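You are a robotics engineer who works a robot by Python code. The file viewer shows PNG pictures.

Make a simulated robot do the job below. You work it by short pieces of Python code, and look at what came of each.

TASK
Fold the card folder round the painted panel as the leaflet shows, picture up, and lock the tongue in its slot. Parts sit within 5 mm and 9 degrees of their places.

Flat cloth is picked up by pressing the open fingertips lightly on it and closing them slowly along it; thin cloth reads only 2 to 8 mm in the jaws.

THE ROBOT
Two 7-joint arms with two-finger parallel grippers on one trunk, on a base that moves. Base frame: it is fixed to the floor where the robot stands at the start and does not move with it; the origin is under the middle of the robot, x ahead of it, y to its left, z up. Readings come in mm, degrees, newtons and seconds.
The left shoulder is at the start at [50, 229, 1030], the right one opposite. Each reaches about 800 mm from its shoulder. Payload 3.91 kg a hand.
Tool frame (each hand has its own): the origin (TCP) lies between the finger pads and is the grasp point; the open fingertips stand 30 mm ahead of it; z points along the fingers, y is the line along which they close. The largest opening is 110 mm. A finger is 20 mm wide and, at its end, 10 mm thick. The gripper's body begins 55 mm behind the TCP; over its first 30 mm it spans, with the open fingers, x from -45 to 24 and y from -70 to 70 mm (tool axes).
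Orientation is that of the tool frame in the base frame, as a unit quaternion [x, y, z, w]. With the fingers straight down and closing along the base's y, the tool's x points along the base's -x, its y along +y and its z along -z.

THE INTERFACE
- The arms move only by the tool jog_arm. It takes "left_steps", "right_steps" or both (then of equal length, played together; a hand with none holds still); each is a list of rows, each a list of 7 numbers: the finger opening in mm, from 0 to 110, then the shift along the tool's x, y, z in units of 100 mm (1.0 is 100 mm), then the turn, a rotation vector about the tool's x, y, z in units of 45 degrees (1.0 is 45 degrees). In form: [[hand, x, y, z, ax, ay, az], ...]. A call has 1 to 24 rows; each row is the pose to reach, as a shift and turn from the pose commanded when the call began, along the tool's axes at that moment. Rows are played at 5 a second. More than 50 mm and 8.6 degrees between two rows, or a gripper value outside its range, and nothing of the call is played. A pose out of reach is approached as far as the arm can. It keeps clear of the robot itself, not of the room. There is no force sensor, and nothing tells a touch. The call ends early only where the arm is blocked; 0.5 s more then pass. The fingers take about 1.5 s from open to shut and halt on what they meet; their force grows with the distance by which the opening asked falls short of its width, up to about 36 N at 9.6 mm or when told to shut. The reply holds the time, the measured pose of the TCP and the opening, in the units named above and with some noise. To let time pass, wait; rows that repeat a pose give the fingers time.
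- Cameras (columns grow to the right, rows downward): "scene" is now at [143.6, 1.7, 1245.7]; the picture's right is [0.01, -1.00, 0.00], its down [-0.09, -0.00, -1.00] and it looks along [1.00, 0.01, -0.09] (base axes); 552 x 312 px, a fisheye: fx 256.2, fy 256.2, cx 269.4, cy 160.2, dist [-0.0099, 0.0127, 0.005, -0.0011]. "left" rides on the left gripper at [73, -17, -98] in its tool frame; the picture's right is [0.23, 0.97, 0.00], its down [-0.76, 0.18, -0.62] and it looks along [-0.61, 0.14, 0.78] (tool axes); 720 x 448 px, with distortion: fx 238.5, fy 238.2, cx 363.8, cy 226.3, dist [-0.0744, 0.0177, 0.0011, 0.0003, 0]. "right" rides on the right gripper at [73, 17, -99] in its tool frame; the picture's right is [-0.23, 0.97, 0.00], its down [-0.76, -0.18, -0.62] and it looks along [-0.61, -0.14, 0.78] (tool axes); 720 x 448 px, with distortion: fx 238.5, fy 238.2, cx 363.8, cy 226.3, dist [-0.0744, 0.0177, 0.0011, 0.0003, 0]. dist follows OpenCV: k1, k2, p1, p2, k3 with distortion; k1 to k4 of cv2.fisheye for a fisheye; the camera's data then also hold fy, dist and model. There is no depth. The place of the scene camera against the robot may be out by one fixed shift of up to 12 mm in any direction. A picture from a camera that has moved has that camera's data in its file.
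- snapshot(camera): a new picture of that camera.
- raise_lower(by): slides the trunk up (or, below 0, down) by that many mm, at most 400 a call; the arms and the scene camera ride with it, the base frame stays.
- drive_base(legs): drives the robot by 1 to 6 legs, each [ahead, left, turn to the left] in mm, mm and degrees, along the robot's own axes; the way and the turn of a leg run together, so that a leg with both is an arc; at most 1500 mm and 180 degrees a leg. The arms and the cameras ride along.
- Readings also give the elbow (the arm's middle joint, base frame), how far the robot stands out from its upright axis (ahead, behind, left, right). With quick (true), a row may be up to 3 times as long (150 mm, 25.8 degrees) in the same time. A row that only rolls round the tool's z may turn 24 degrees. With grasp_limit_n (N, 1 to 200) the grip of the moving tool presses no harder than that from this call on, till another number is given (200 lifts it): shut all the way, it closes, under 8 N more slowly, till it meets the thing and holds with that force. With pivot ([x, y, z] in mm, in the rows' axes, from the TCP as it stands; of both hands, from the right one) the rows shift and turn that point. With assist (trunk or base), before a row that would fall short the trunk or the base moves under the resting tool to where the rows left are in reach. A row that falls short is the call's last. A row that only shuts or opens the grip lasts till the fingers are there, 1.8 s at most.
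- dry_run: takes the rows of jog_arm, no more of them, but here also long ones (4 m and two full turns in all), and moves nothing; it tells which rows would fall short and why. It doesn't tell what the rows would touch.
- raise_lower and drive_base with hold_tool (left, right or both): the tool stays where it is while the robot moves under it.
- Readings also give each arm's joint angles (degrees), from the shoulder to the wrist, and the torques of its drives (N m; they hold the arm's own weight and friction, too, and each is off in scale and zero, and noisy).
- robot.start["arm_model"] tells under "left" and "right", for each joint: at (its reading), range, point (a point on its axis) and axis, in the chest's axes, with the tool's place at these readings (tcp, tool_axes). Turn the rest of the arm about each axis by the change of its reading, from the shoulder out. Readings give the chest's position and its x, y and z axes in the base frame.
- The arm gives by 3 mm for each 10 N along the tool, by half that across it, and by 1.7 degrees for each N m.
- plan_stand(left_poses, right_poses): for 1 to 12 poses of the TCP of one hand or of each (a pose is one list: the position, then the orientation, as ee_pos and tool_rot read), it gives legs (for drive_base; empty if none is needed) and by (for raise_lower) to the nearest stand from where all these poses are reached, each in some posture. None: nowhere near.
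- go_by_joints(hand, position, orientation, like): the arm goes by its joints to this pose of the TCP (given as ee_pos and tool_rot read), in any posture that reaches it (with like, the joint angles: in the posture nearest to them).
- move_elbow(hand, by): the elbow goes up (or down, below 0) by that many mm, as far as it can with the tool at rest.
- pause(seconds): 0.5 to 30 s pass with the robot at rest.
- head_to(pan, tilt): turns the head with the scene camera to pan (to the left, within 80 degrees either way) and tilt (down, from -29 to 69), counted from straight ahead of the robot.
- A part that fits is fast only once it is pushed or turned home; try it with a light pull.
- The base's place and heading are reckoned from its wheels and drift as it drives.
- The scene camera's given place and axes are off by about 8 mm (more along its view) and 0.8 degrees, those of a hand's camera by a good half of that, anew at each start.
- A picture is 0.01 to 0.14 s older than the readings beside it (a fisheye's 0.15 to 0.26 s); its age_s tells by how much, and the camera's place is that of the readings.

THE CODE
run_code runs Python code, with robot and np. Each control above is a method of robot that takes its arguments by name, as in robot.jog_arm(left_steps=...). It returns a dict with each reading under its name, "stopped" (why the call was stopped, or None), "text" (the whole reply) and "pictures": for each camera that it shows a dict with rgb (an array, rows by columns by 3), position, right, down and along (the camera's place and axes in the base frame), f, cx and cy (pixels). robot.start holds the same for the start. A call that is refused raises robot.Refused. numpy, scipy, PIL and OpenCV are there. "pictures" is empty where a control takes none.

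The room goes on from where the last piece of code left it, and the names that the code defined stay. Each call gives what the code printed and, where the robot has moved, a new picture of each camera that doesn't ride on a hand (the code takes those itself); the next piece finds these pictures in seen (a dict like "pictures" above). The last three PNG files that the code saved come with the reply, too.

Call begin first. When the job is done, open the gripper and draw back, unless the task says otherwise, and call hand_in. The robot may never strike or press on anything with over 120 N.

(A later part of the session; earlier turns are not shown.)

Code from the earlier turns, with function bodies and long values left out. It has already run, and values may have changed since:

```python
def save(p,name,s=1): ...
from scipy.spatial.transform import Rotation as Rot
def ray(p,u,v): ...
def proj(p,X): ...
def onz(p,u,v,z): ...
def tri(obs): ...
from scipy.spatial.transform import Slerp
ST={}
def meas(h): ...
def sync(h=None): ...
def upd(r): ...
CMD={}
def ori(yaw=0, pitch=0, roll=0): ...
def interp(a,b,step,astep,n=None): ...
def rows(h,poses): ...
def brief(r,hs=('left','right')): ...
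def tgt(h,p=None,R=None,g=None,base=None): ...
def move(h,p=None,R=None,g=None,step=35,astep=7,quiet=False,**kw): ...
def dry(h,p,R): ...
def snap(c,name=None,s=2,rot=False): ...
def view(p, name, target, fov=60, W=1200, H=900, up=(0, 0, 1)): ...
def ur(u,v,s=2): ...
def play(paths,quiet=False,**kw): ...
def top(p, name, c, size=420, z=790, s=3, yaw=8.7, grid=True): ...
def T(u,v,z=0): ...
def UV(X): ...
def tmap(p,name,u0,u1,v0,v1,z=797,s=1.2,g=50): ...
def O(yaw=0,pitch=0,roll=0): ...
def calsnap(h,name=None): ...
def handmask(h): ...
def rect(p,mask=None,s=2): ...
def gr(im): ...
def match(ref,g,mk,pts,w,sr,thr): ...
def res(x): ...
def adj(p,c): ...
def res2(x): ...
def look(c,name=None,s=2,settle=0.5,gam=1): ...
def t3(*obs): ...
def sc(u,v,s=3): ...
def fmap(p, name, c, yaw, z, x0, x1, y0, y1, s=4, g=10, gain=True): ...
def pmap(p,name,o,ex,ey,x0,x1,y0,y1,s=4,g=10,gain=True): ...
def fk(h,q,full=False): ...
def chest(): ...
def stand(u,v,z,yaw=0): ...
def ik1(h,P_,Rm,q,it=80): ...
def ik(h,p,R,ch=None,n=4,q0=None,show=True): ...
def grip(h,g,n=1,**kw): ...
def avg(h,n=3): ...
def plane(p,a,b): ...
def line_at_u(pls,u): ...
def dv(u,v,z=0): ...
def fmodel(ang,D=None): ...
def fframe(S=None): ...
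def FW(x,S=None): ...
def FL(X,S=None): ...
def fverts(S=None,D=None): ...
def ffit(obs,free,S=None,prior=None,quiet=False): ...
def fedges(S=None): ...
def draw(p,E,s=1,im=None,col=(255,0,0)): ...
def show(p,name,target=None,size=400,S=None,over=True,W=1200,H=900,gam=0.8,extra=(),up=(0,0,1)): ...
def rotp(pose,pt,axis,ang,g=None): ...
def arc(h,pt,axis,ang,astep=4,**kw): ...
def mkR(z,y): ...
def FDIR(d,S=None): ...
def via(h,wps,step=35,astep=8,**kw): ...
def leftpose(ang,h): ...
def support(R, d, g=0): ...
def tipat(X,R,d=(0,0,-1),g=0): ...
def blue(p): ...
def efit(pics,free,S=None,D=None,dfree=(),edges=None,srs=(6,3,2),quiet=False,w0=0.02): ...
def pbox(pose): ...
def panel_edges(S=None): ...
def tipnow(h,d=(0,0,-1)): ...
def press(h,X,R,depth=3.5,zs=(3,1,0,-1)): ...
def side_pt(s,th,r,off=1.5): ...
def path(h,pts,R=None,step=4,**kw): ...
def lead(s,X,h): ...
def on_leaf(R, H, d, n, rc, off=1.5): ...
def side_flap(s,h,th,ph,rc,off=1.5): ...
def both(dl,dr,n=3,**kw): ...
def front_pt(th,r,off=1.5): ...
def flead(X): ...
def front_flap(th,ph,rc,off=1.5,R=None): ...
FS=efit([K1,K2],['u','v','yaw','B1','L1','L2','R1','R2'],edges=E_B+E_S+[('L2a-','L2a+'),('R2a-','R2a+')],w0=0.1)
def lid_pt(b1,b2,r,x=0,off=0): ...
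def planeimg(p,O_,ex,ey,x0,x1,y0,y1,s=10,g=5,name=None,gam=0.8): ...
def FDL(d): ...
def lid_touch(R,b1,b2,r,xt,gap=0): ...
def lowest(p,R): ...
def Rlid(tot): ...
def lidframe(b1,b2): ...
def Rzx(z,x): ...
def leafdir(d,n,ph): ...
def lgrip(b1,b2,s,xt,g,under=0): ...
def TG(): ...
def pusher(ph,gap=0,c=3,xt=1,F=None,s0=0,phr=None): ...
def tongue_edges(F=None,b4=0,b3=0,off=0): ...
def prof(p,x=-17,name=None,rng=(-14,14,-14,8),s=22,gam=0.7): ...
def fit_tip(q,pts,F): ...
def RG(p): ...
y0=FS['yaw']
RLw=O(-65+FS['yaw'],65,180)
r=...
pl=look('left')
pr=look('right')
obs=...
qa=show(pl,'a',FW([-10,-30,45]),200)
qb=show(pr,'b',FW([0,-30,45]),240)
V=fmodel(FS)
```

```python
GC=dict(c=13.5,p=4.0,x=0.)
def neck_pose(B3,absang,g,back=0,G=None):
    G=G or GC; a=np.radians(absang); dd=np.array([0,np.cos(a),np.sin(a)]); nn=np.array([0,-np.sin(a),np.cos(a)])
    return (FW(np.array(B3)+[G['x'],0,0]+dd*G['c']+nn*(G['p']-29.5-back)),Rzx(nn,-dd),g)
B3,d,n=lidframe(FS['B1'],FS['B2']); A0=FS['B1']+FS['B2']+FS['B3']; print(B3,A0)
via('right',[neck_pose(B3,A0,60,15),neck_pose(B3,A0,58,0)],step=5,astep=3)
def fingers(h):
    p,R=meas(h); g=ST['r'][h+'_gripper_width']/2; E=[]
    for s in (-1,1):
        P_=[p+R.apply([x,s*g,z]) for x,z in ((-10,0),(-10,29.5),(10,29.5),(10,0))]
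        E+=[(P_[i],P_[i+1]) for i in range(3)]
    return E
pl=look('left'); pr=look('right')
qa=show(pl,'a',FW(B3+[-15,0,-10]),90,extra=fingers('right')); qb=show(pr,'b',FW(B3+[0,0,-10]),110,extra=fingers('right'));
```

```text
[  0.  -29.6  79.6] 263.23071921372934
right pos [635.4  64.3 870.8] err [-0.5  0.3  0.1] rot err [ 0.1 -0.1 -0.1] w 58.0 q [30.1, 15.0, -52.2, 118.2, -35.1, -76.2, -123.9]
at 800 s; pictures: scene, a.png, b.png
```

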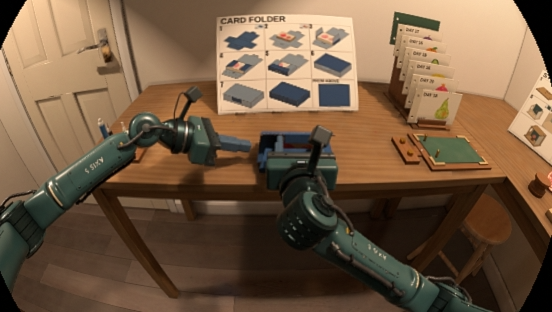

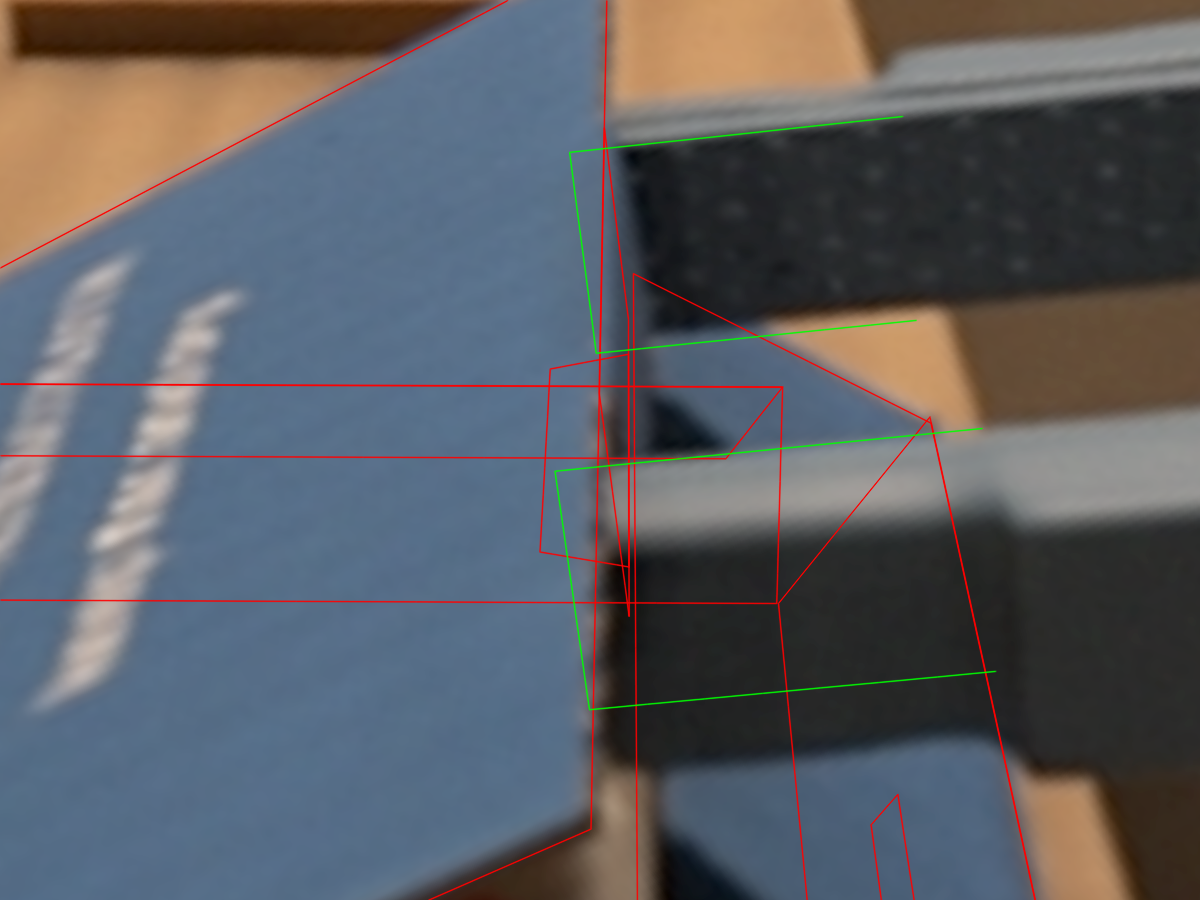

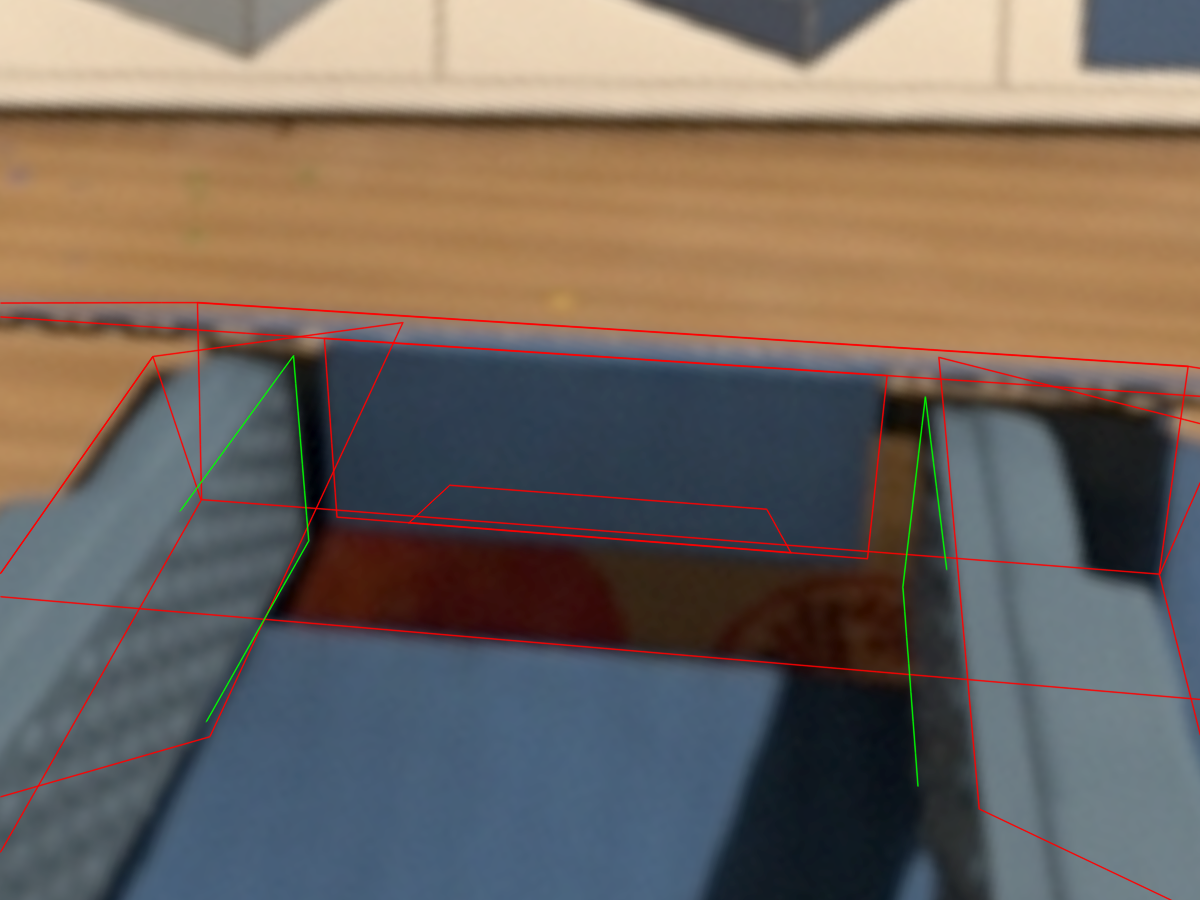

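```python
GC['x']=-0.6
move('right',*neck_pose(B3,A0,58,0),step=2,quiet=True)
grip('right',0,6,grasp_limit_n=15)
p1=look('left')
play({'right':[list(neck_pose(B3,A0-a,0)) for a in (3,6,9,12,15,18,21,24,27,30)]})
p2=look('left',settle=1.5); r2=look('right')
grip('right',58,3)
via('right',[neck_pose(B3,A0-30,58,14),neck_pose(B3,A0,58,14)],step=5,astep=5)
p3=look('left',settle=1.5); r3=look('right')
S2_=dict(FS); S2_['B3']=82
show(p2,'a',FW(B3+[-15,0,-10]),90,S=S2_); show(p3,'b',FW(B3+[-15,0,-10]),90); show(r3,'c',FW(B3+[0,0,-10]),110);
```

```text
right width 48.9
right pos [634.5  64.1 886. ] err [ 0.3 -0.3  0.4] rot err [-0.1 -0.   0. ] w 48.9 q [40.2, 3.9, -39.3, 115.9, -6.9, -104.2, -141.3]
right width 58.0
right pos [622.4  64.5 872.5] err [0.4 1.5 0.1] rot err [-0.2 -0.1 -0.2] w 58.0 q [30.1, 15.5, -54.1, 120.5, -35.9, -79.0, -123.7]
at 812 s; pictures: scene, a.png, b.png, c.png
```

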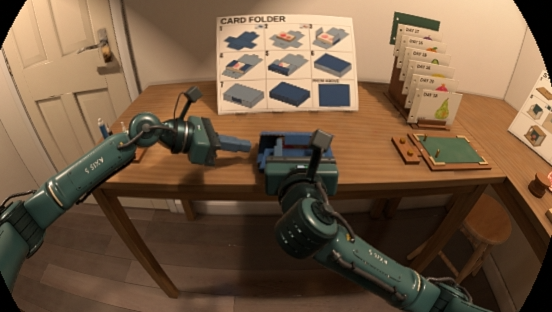

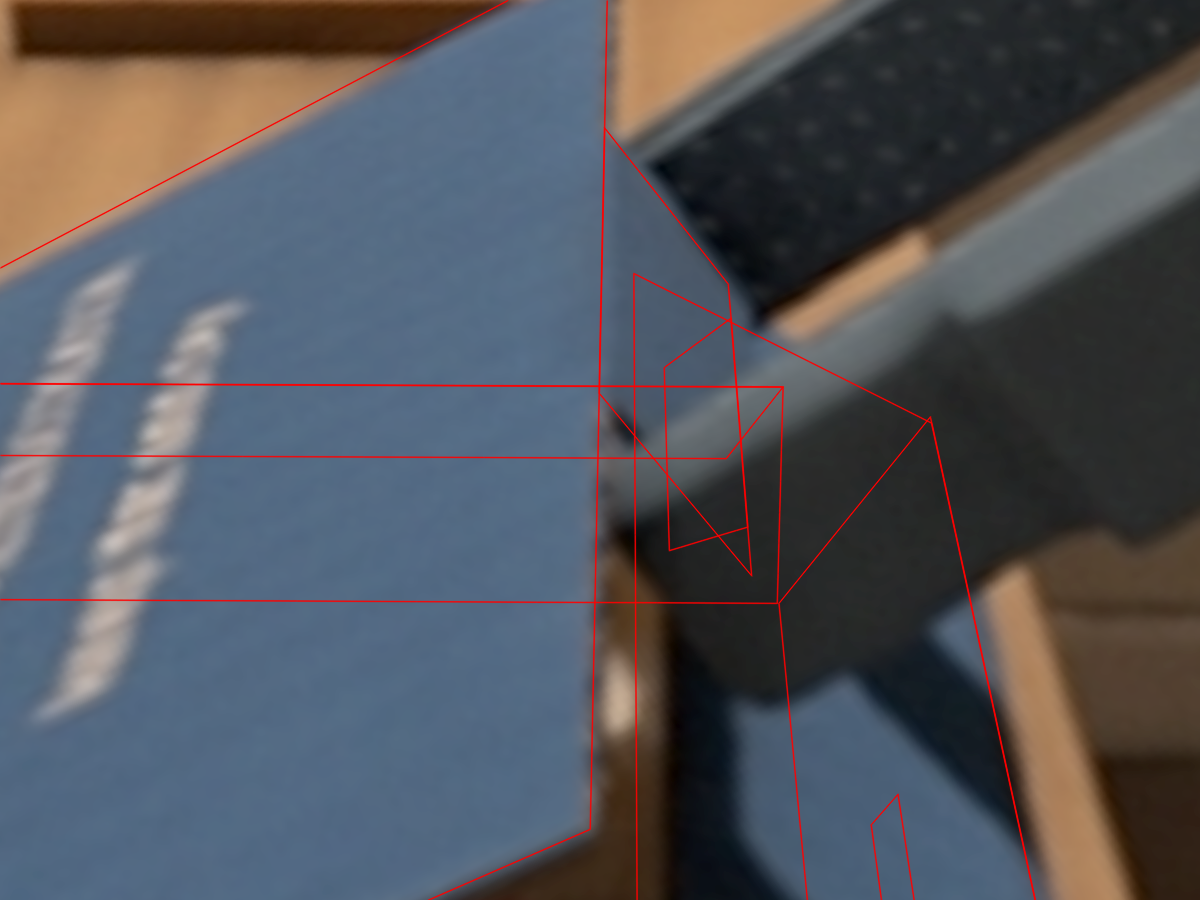

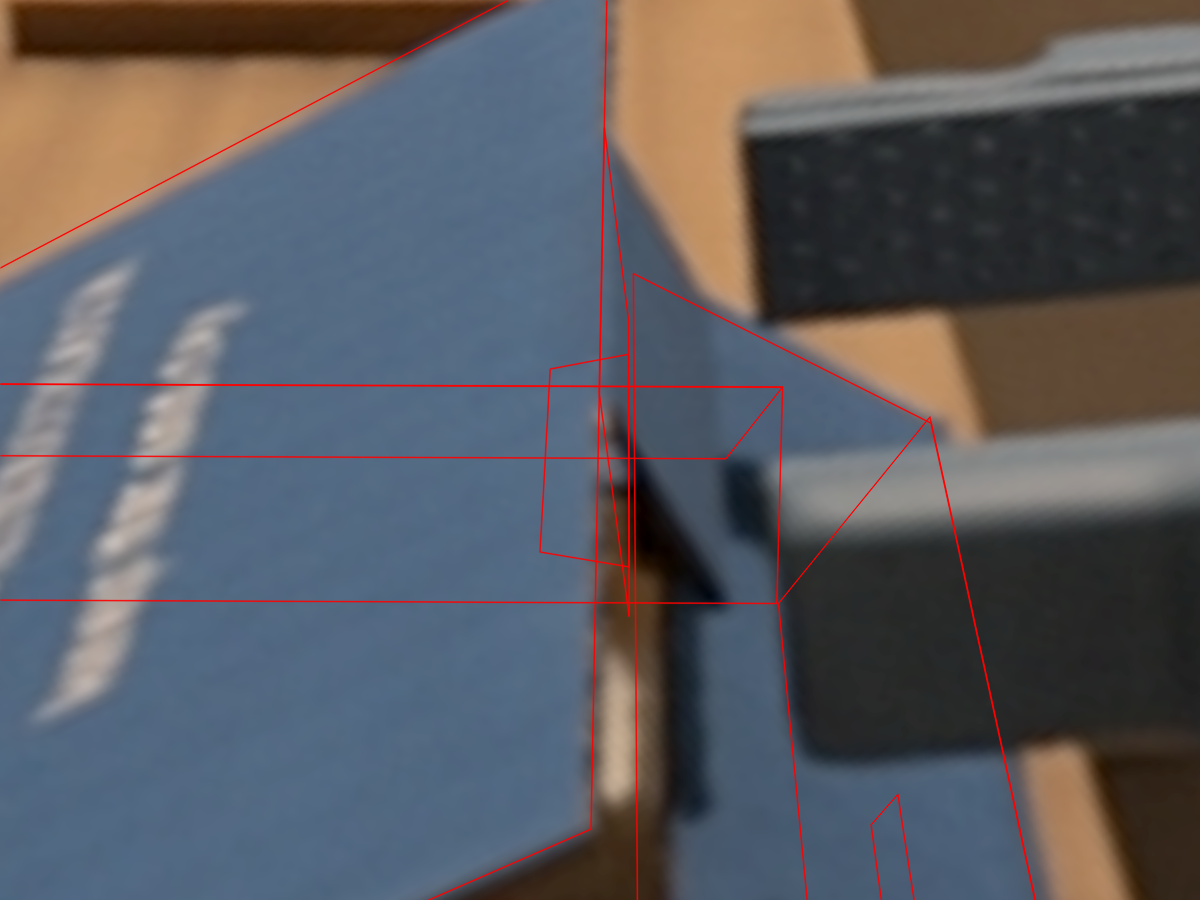

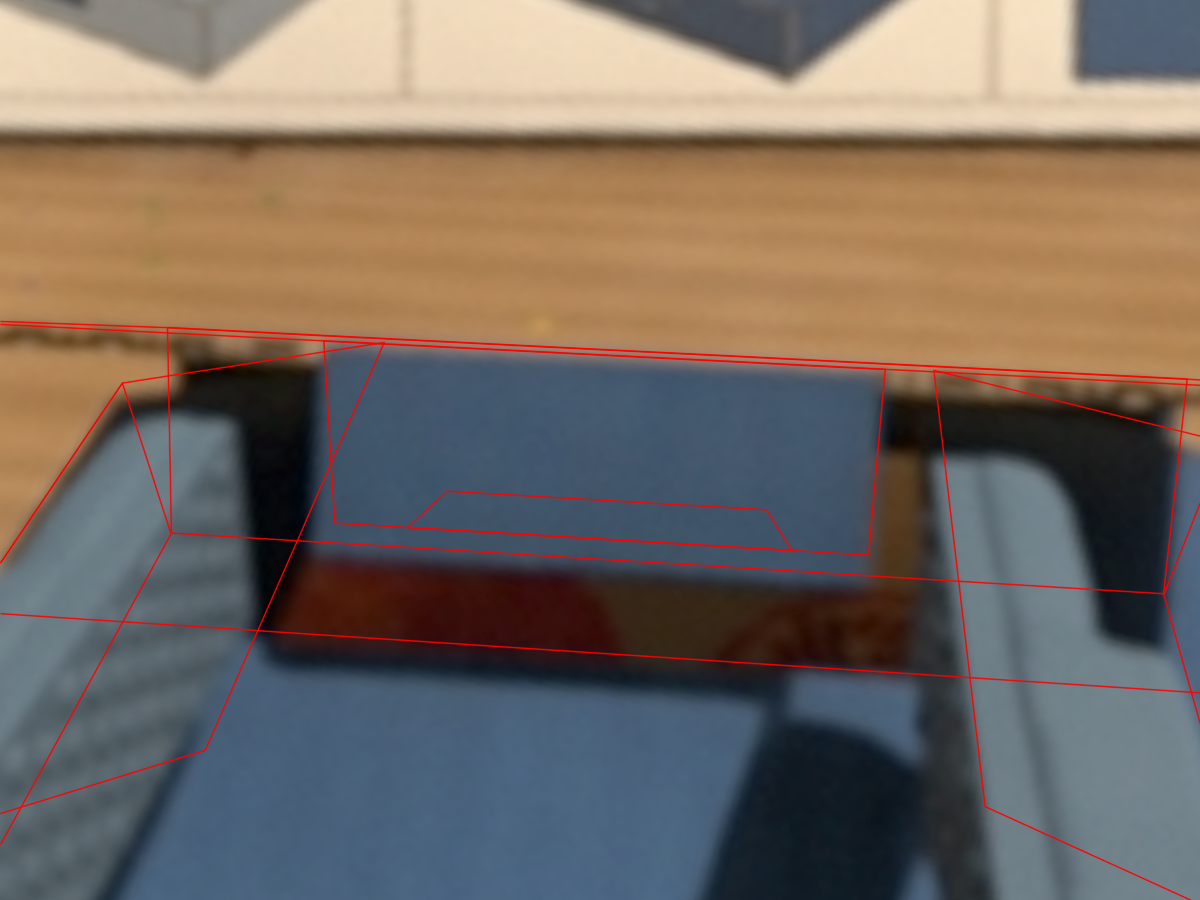

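```python
FS['B3']=94; A0=FS['B1']+FS['B2']+FS['B3']; B3=B3+np.array([0,-0.3,-0.8]); FS['u']-=1.0; B3=B3+np.array([0,1.0,0])
via('right',[neck_pose(B3,A0,58,12),neck_pose(B3,A0,58,0)],step=5,astep=4)
grip('right',0,6,grasp_limit_n=22)
RLw=O(-65+FS['yaw'],65,180); SW=RLw.apply([10,-9.3,29.5]); print(FDL(SW),FDL(support(RLw,FDIR([0,1,0]))))
SW=support(RLw,FDIR([0,1,0]))
def lwall(y,z,x=-53): return (FW([x,y,z])-SW,RLw,0)
via('left',[(FW([-125,-70,48]),RLw,0),lwall(-80,30,-75),lwall(-76,24)],step=12)
FS.update(F1=55)
pl=look('left'); pr=look('right')
qa=show(pl,'a',FW([-20,-35,35]),190); qb=show(pr,'b',FW([0,-35,35]),240);
```

```text
right pos [634.1  64.2 878.1] err [ 0.4 -0.1 -0.6] rot err [-0.1  0.  -0. ] w 58.0 q [35.7, 8.9, -45.2, 119.1, -16.3, -92.9, -135.8]
right width 48.8
[24.1 21.5 -3.4] [24.1 21.5 -3.4]
left pos [585.4 136.7 828.1] err [ 0.1  0.9 -0.8] rot err [ 0.3 -0.1  0.2] w 0.2 q [56.3, 44.4, -68.1, 111.8, -103.9, 31.4, -10.0]
at 820 s; pictures: scene, a.png, b.png
```

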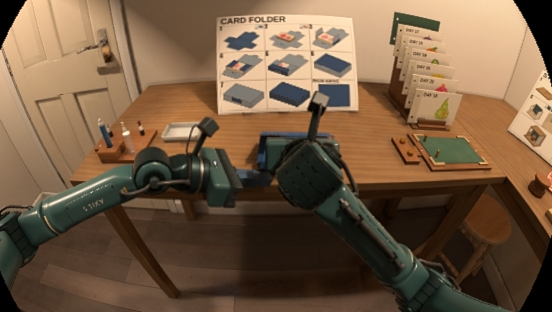

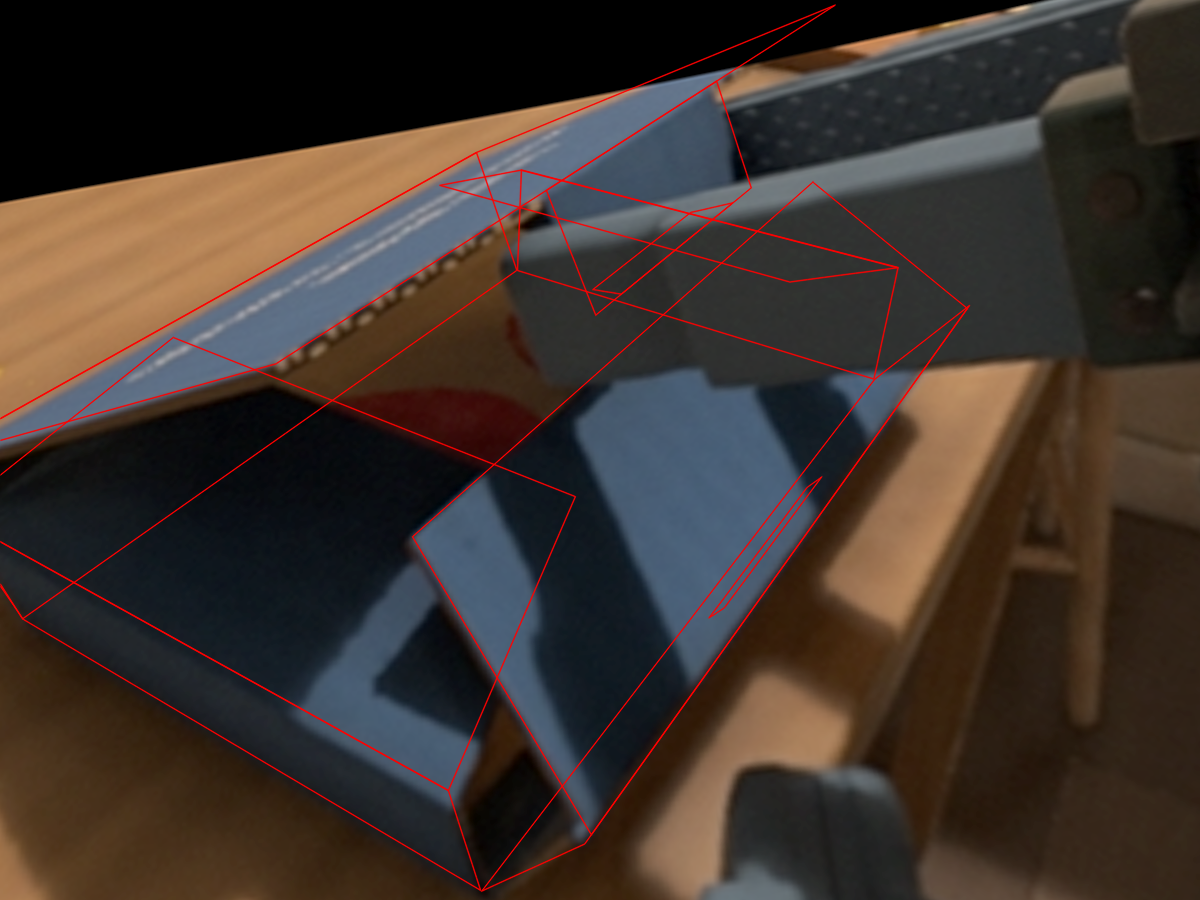

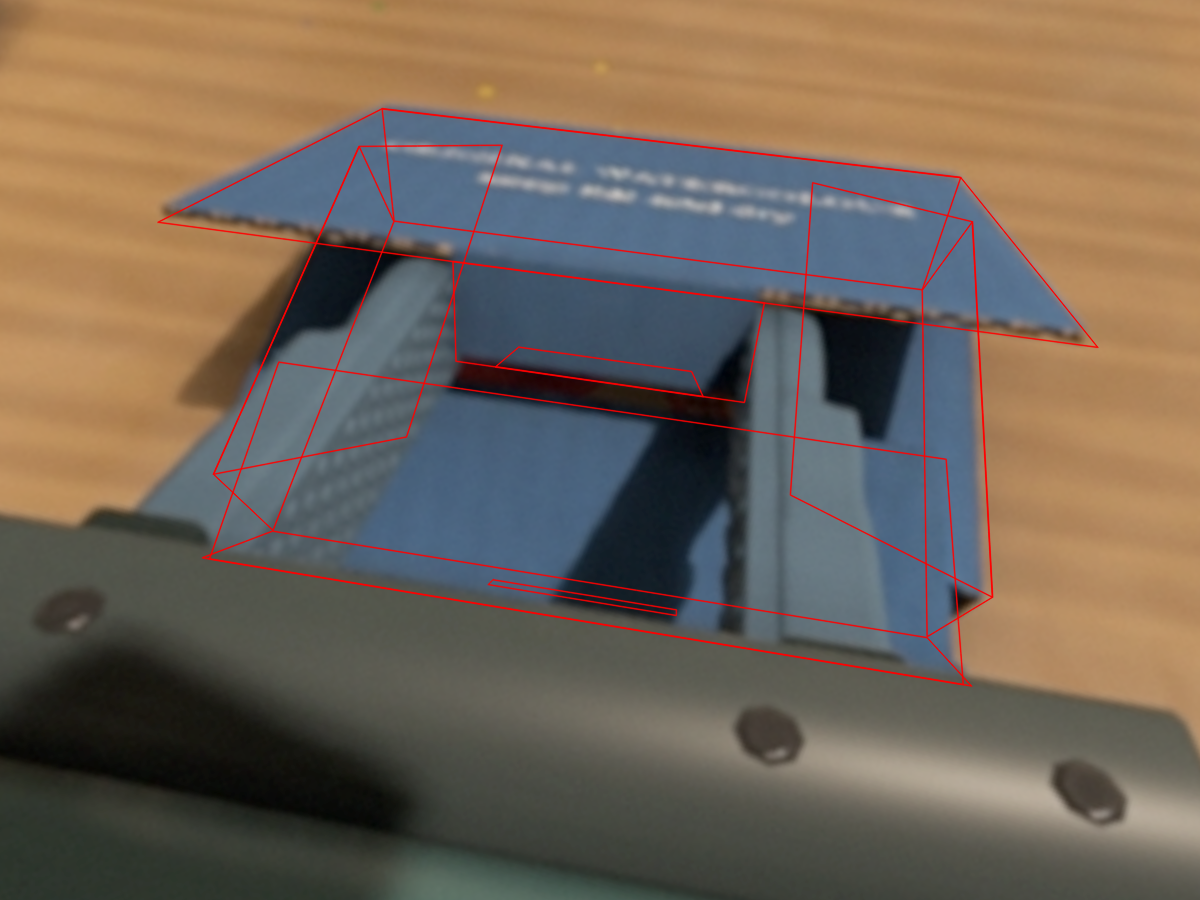

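```python
def rneck(b1,al,th,dy=0,dz=0):
    B,_,_=lidframe(b1,180-al-b1); return neck_pose(B+[0,dy,dz],180-al+th,0)
def duo(steps,n=4):
    L=[];Rr_=[];cl=CMD['left'];cr=CMD['right']
    for l,r_ in steps:
        l=list(l);r_=list(r_)
        L+=interp(cl,l,0,0,n=n);Rr_+=interp(cr,r_,0,0,n=n);cl=l;cr=r_
    r=play({'left':L,'right':Rr_},quiet=True)
    print('L err',np.round(FDL(meas('left')[0]-CMD['left'][0]),1),'R err',np.round(FDL(meas('right')[0]-CMD['right'][0]),1),'w',r['right_gripper_width']); return r
duo([(lwall(-70,24),rneck(75,24,90)),(lwall(-65,25),rneck(80,20,86)),(lwall(-60,26),rneck(86,17,82))])
FS.update(B1=86,B2=180-17-86,B3=82,F1=71,F2=88)
pl=look('left'); pr=look('right')
qa=show(pl,'a',FW([-20,-35,35]),190); qb=show(pr,'b',FW([0,-35,35]),240);
```

```text
L err [-1.8 -1.  -0.5] R err [-0.7  0.7 -0.4] w 48.8
at 824 s; pictures: scene, a.png, b.png
```

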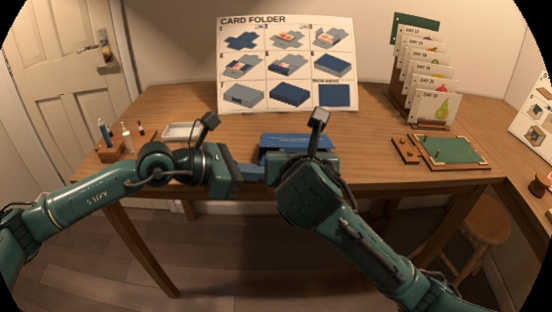

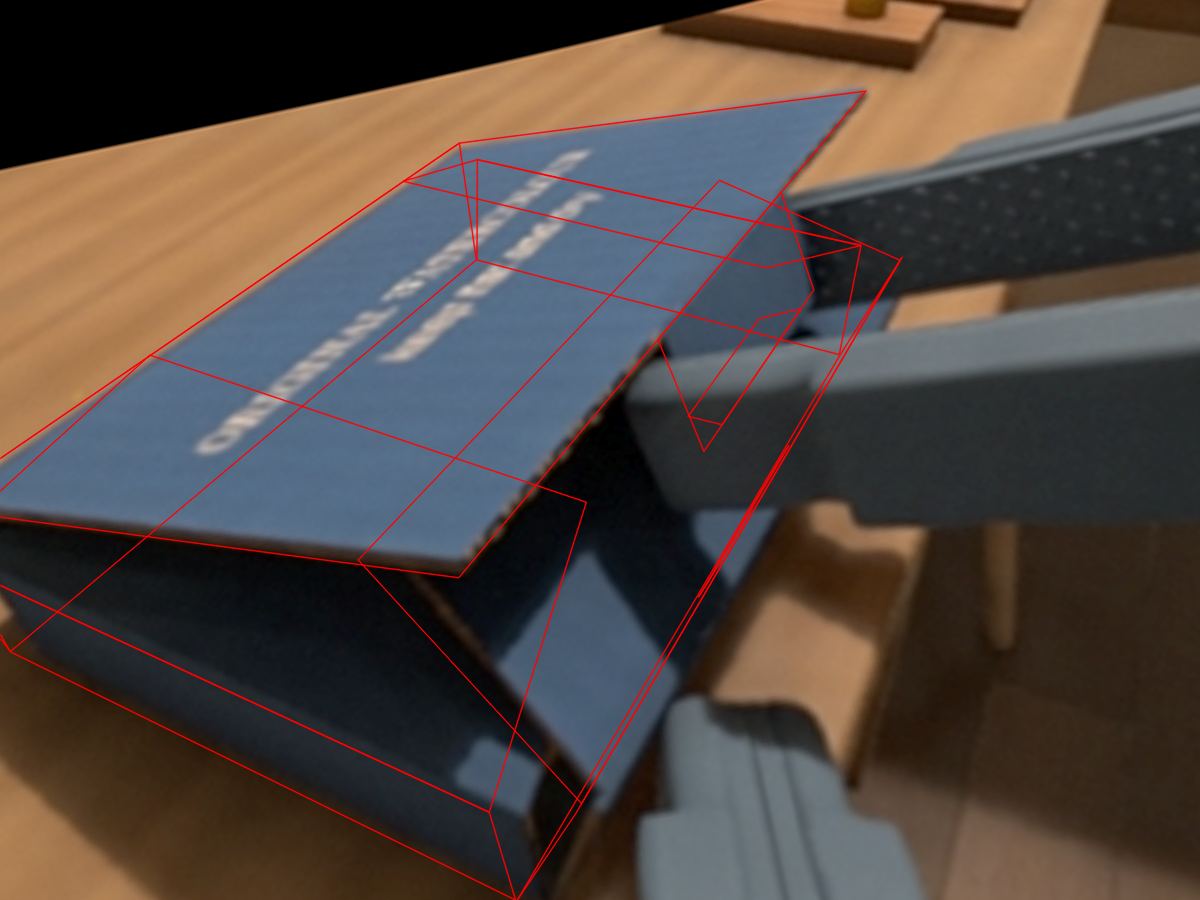

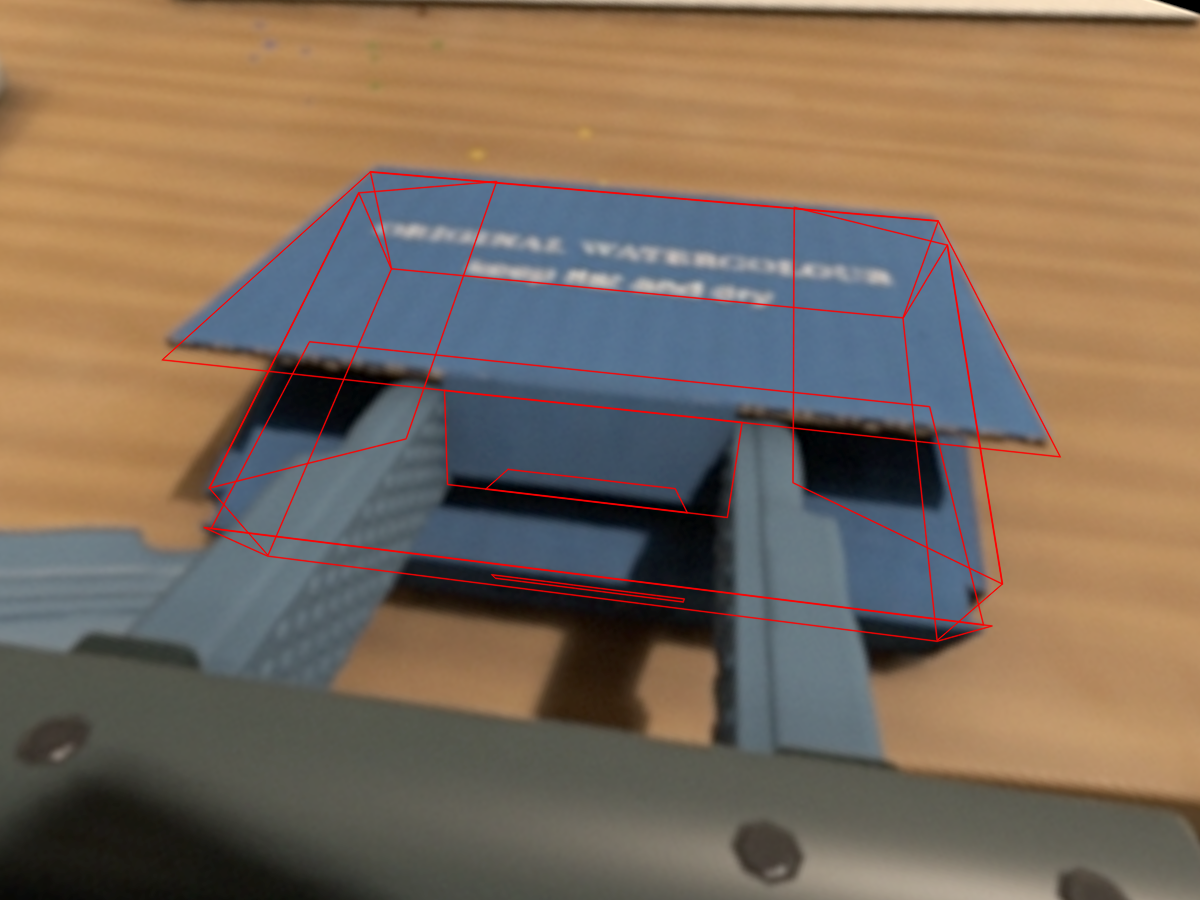

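```python
duo([(lwall(-55,27),rneck(90,15.5,79)),(lwall(-51,27),rneck(93,14.5,77))])
FS.update(B1=93,B2=180-14.5-93,B3=77,F1=87,F2=86)
pl=look('left'); pr=look('right')
qa=show(pl,'a',FW([-20,-25,30]),200); qb=show(pr,'b',FW([0,-35,35]),240); show(pl,'c',FW([-40,-50,30]),90,over=False);
```

```text
L err [-0.8 -1.5 -1. ] R err [ 0.2  0.9 -0.6] w 48.8
at 827 s; pictures: scene, a.png, b.png, c.png
```

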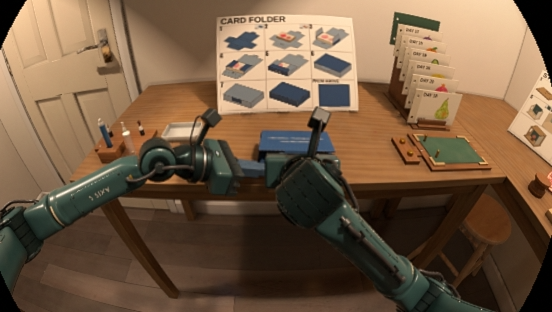

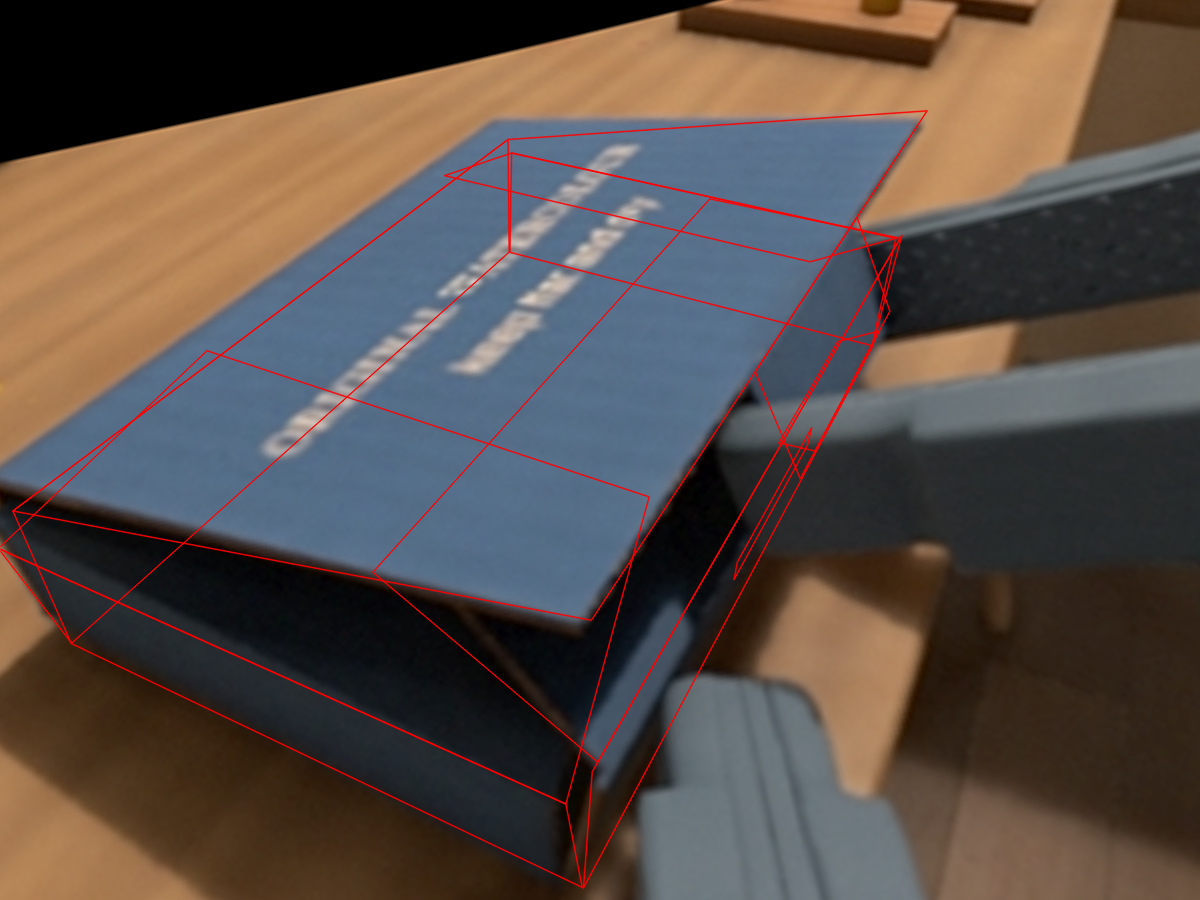

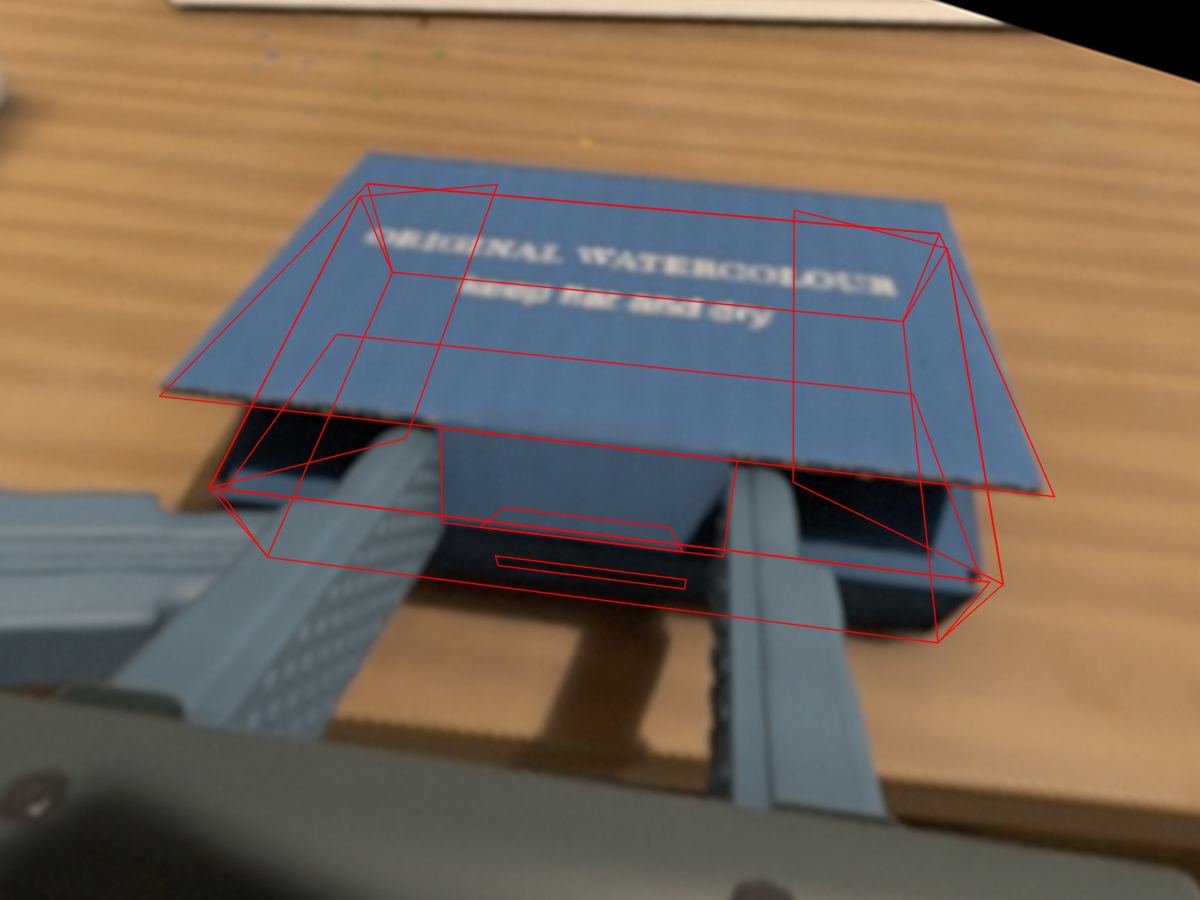

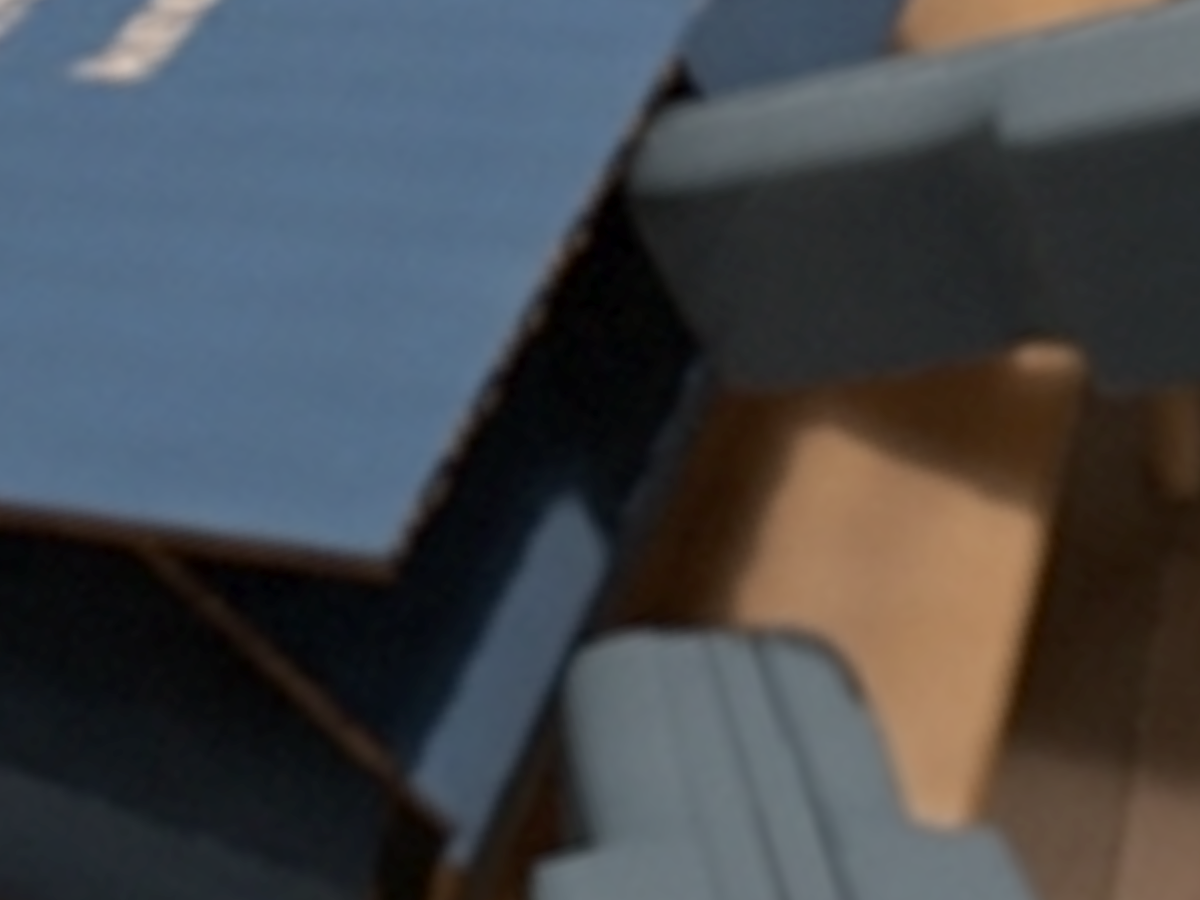

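```python
obs=[(qa,'B2b+',(921,124)),(qa,'B2b-',(581,631)),(qa,'B2a+',(493,123)),(qa,'F1b-',(598,772)),(qa,'F1a-',(563,868)),
     (qb,'B2a-',(367,155)),(qb,'B2a+',(943,205)),(qb,'B2b-',(163,389)),(qb,'B2b+',(1042,494)),(qb,'F1b+',(980,588)),(qb,'F1a+',(930,628)),(qb,'B3b-',(446,526)),(qb,'B3b+',(716,558))]
S=ffit(obs,['u','v','yaw','rx','z','F1','B1','B2','B3'])
V=fverts(S); print({k:np.round(FL((V[k+'-']+V[k+'+'])/2),1) for k in ('B2a','B3a','B3b','B4b','F1a','F1b','B1a')})
print('grip B3', FL(meas('right')[0]+meas('right')[1].apply([13.5,0,25.5])))
show(pl,'a',FW([-20,-25,30]),200,S=S); show(pr,'b',FW([0,-35,35]),240,S=S);
```

```text
{'u': 73.6, 'v': -566.4, 'yaw': -2.3, 'rx': 2.3, 'z': 805.7, 'F1': 81.4, 'B1': 89.6, 'B2': 78.2, 'B3': 68.5} res [5.1 6.7 9.5 0.9 8.3 3.3 0.9 6.5 2.2 9.7 5.8 7.7 0.9]
{'B2a': array([-0.5, 51.2, 38.3]), 'B3a': array([ -0.8, -50. ,  56. ]), 'B3b': array([ -0.8, -59.7,  40.2]), 'B4b': array([ -0.8, -53.6,  37.2]), 'F1a': array([ -0.8, -47.2,   2.2]), 'F1b': array([ -0.8, -52.9,  31.4]), 'B1a': array([-0.5, 52.3,  6.2])}
grip B3 [ -0.3 -50.5  57.1]
at 827 s; pictures: a.png, b.png
```

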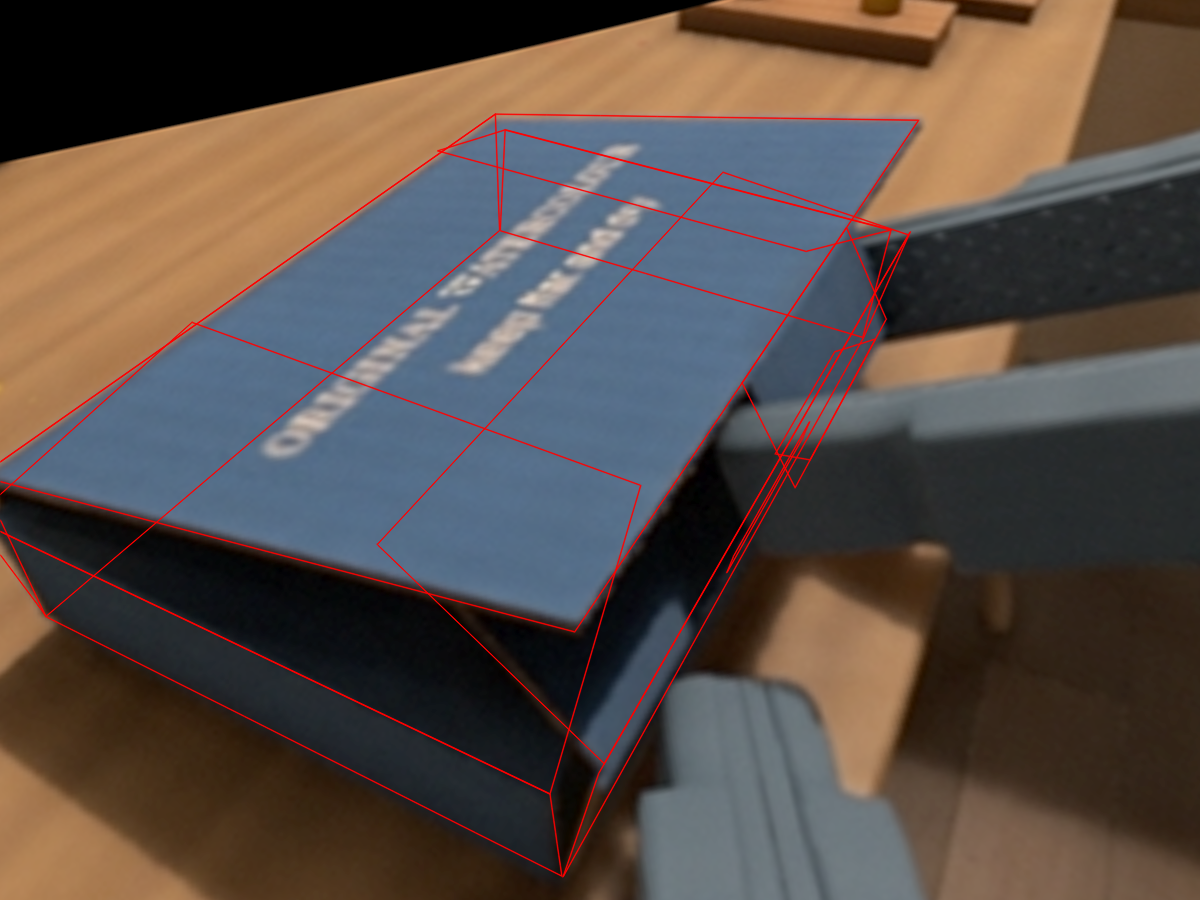

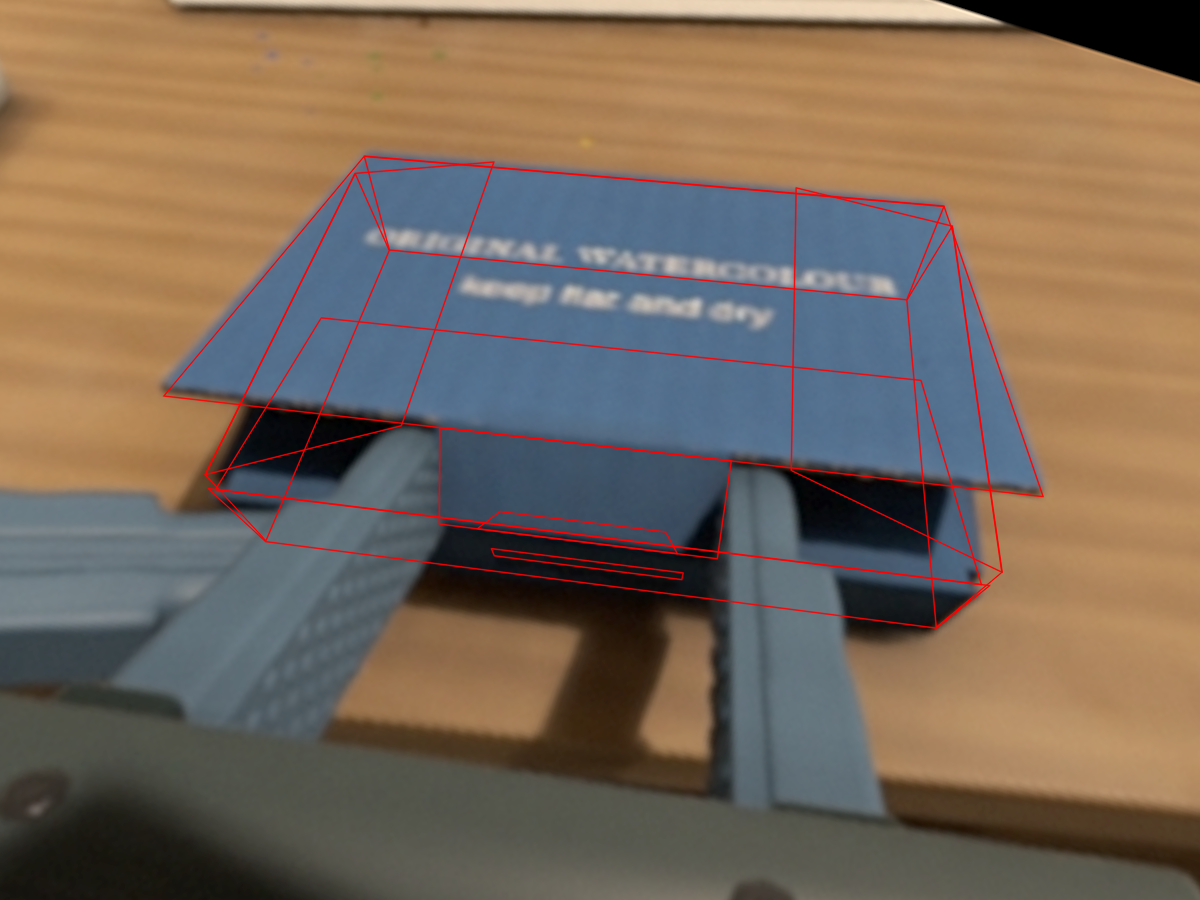

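```python
duo([(lwall(-51,27),neck_pose([0,-52.6,56],239.5,0)),(lwall(-51,27),neck_pose([0,-53.4,54],239,0))],n=3)
pl=look('left'); pr=look('right')
S1_=dict(S)
show(pl,'a',FW([-20,-25,30]),200,over=False); show(pr,'b',FW([0,-35,35]),240,over=False); show(pl,'c',FW([-40,-50,30]),90,over=False,gam=0.55);
```

```text
L err [-0.7 -1.5 -1. ] R err [-0.1  1.2 -1.3] w 48.8
at 829 s; pictures: scene, a.png, b.png, c.png
```

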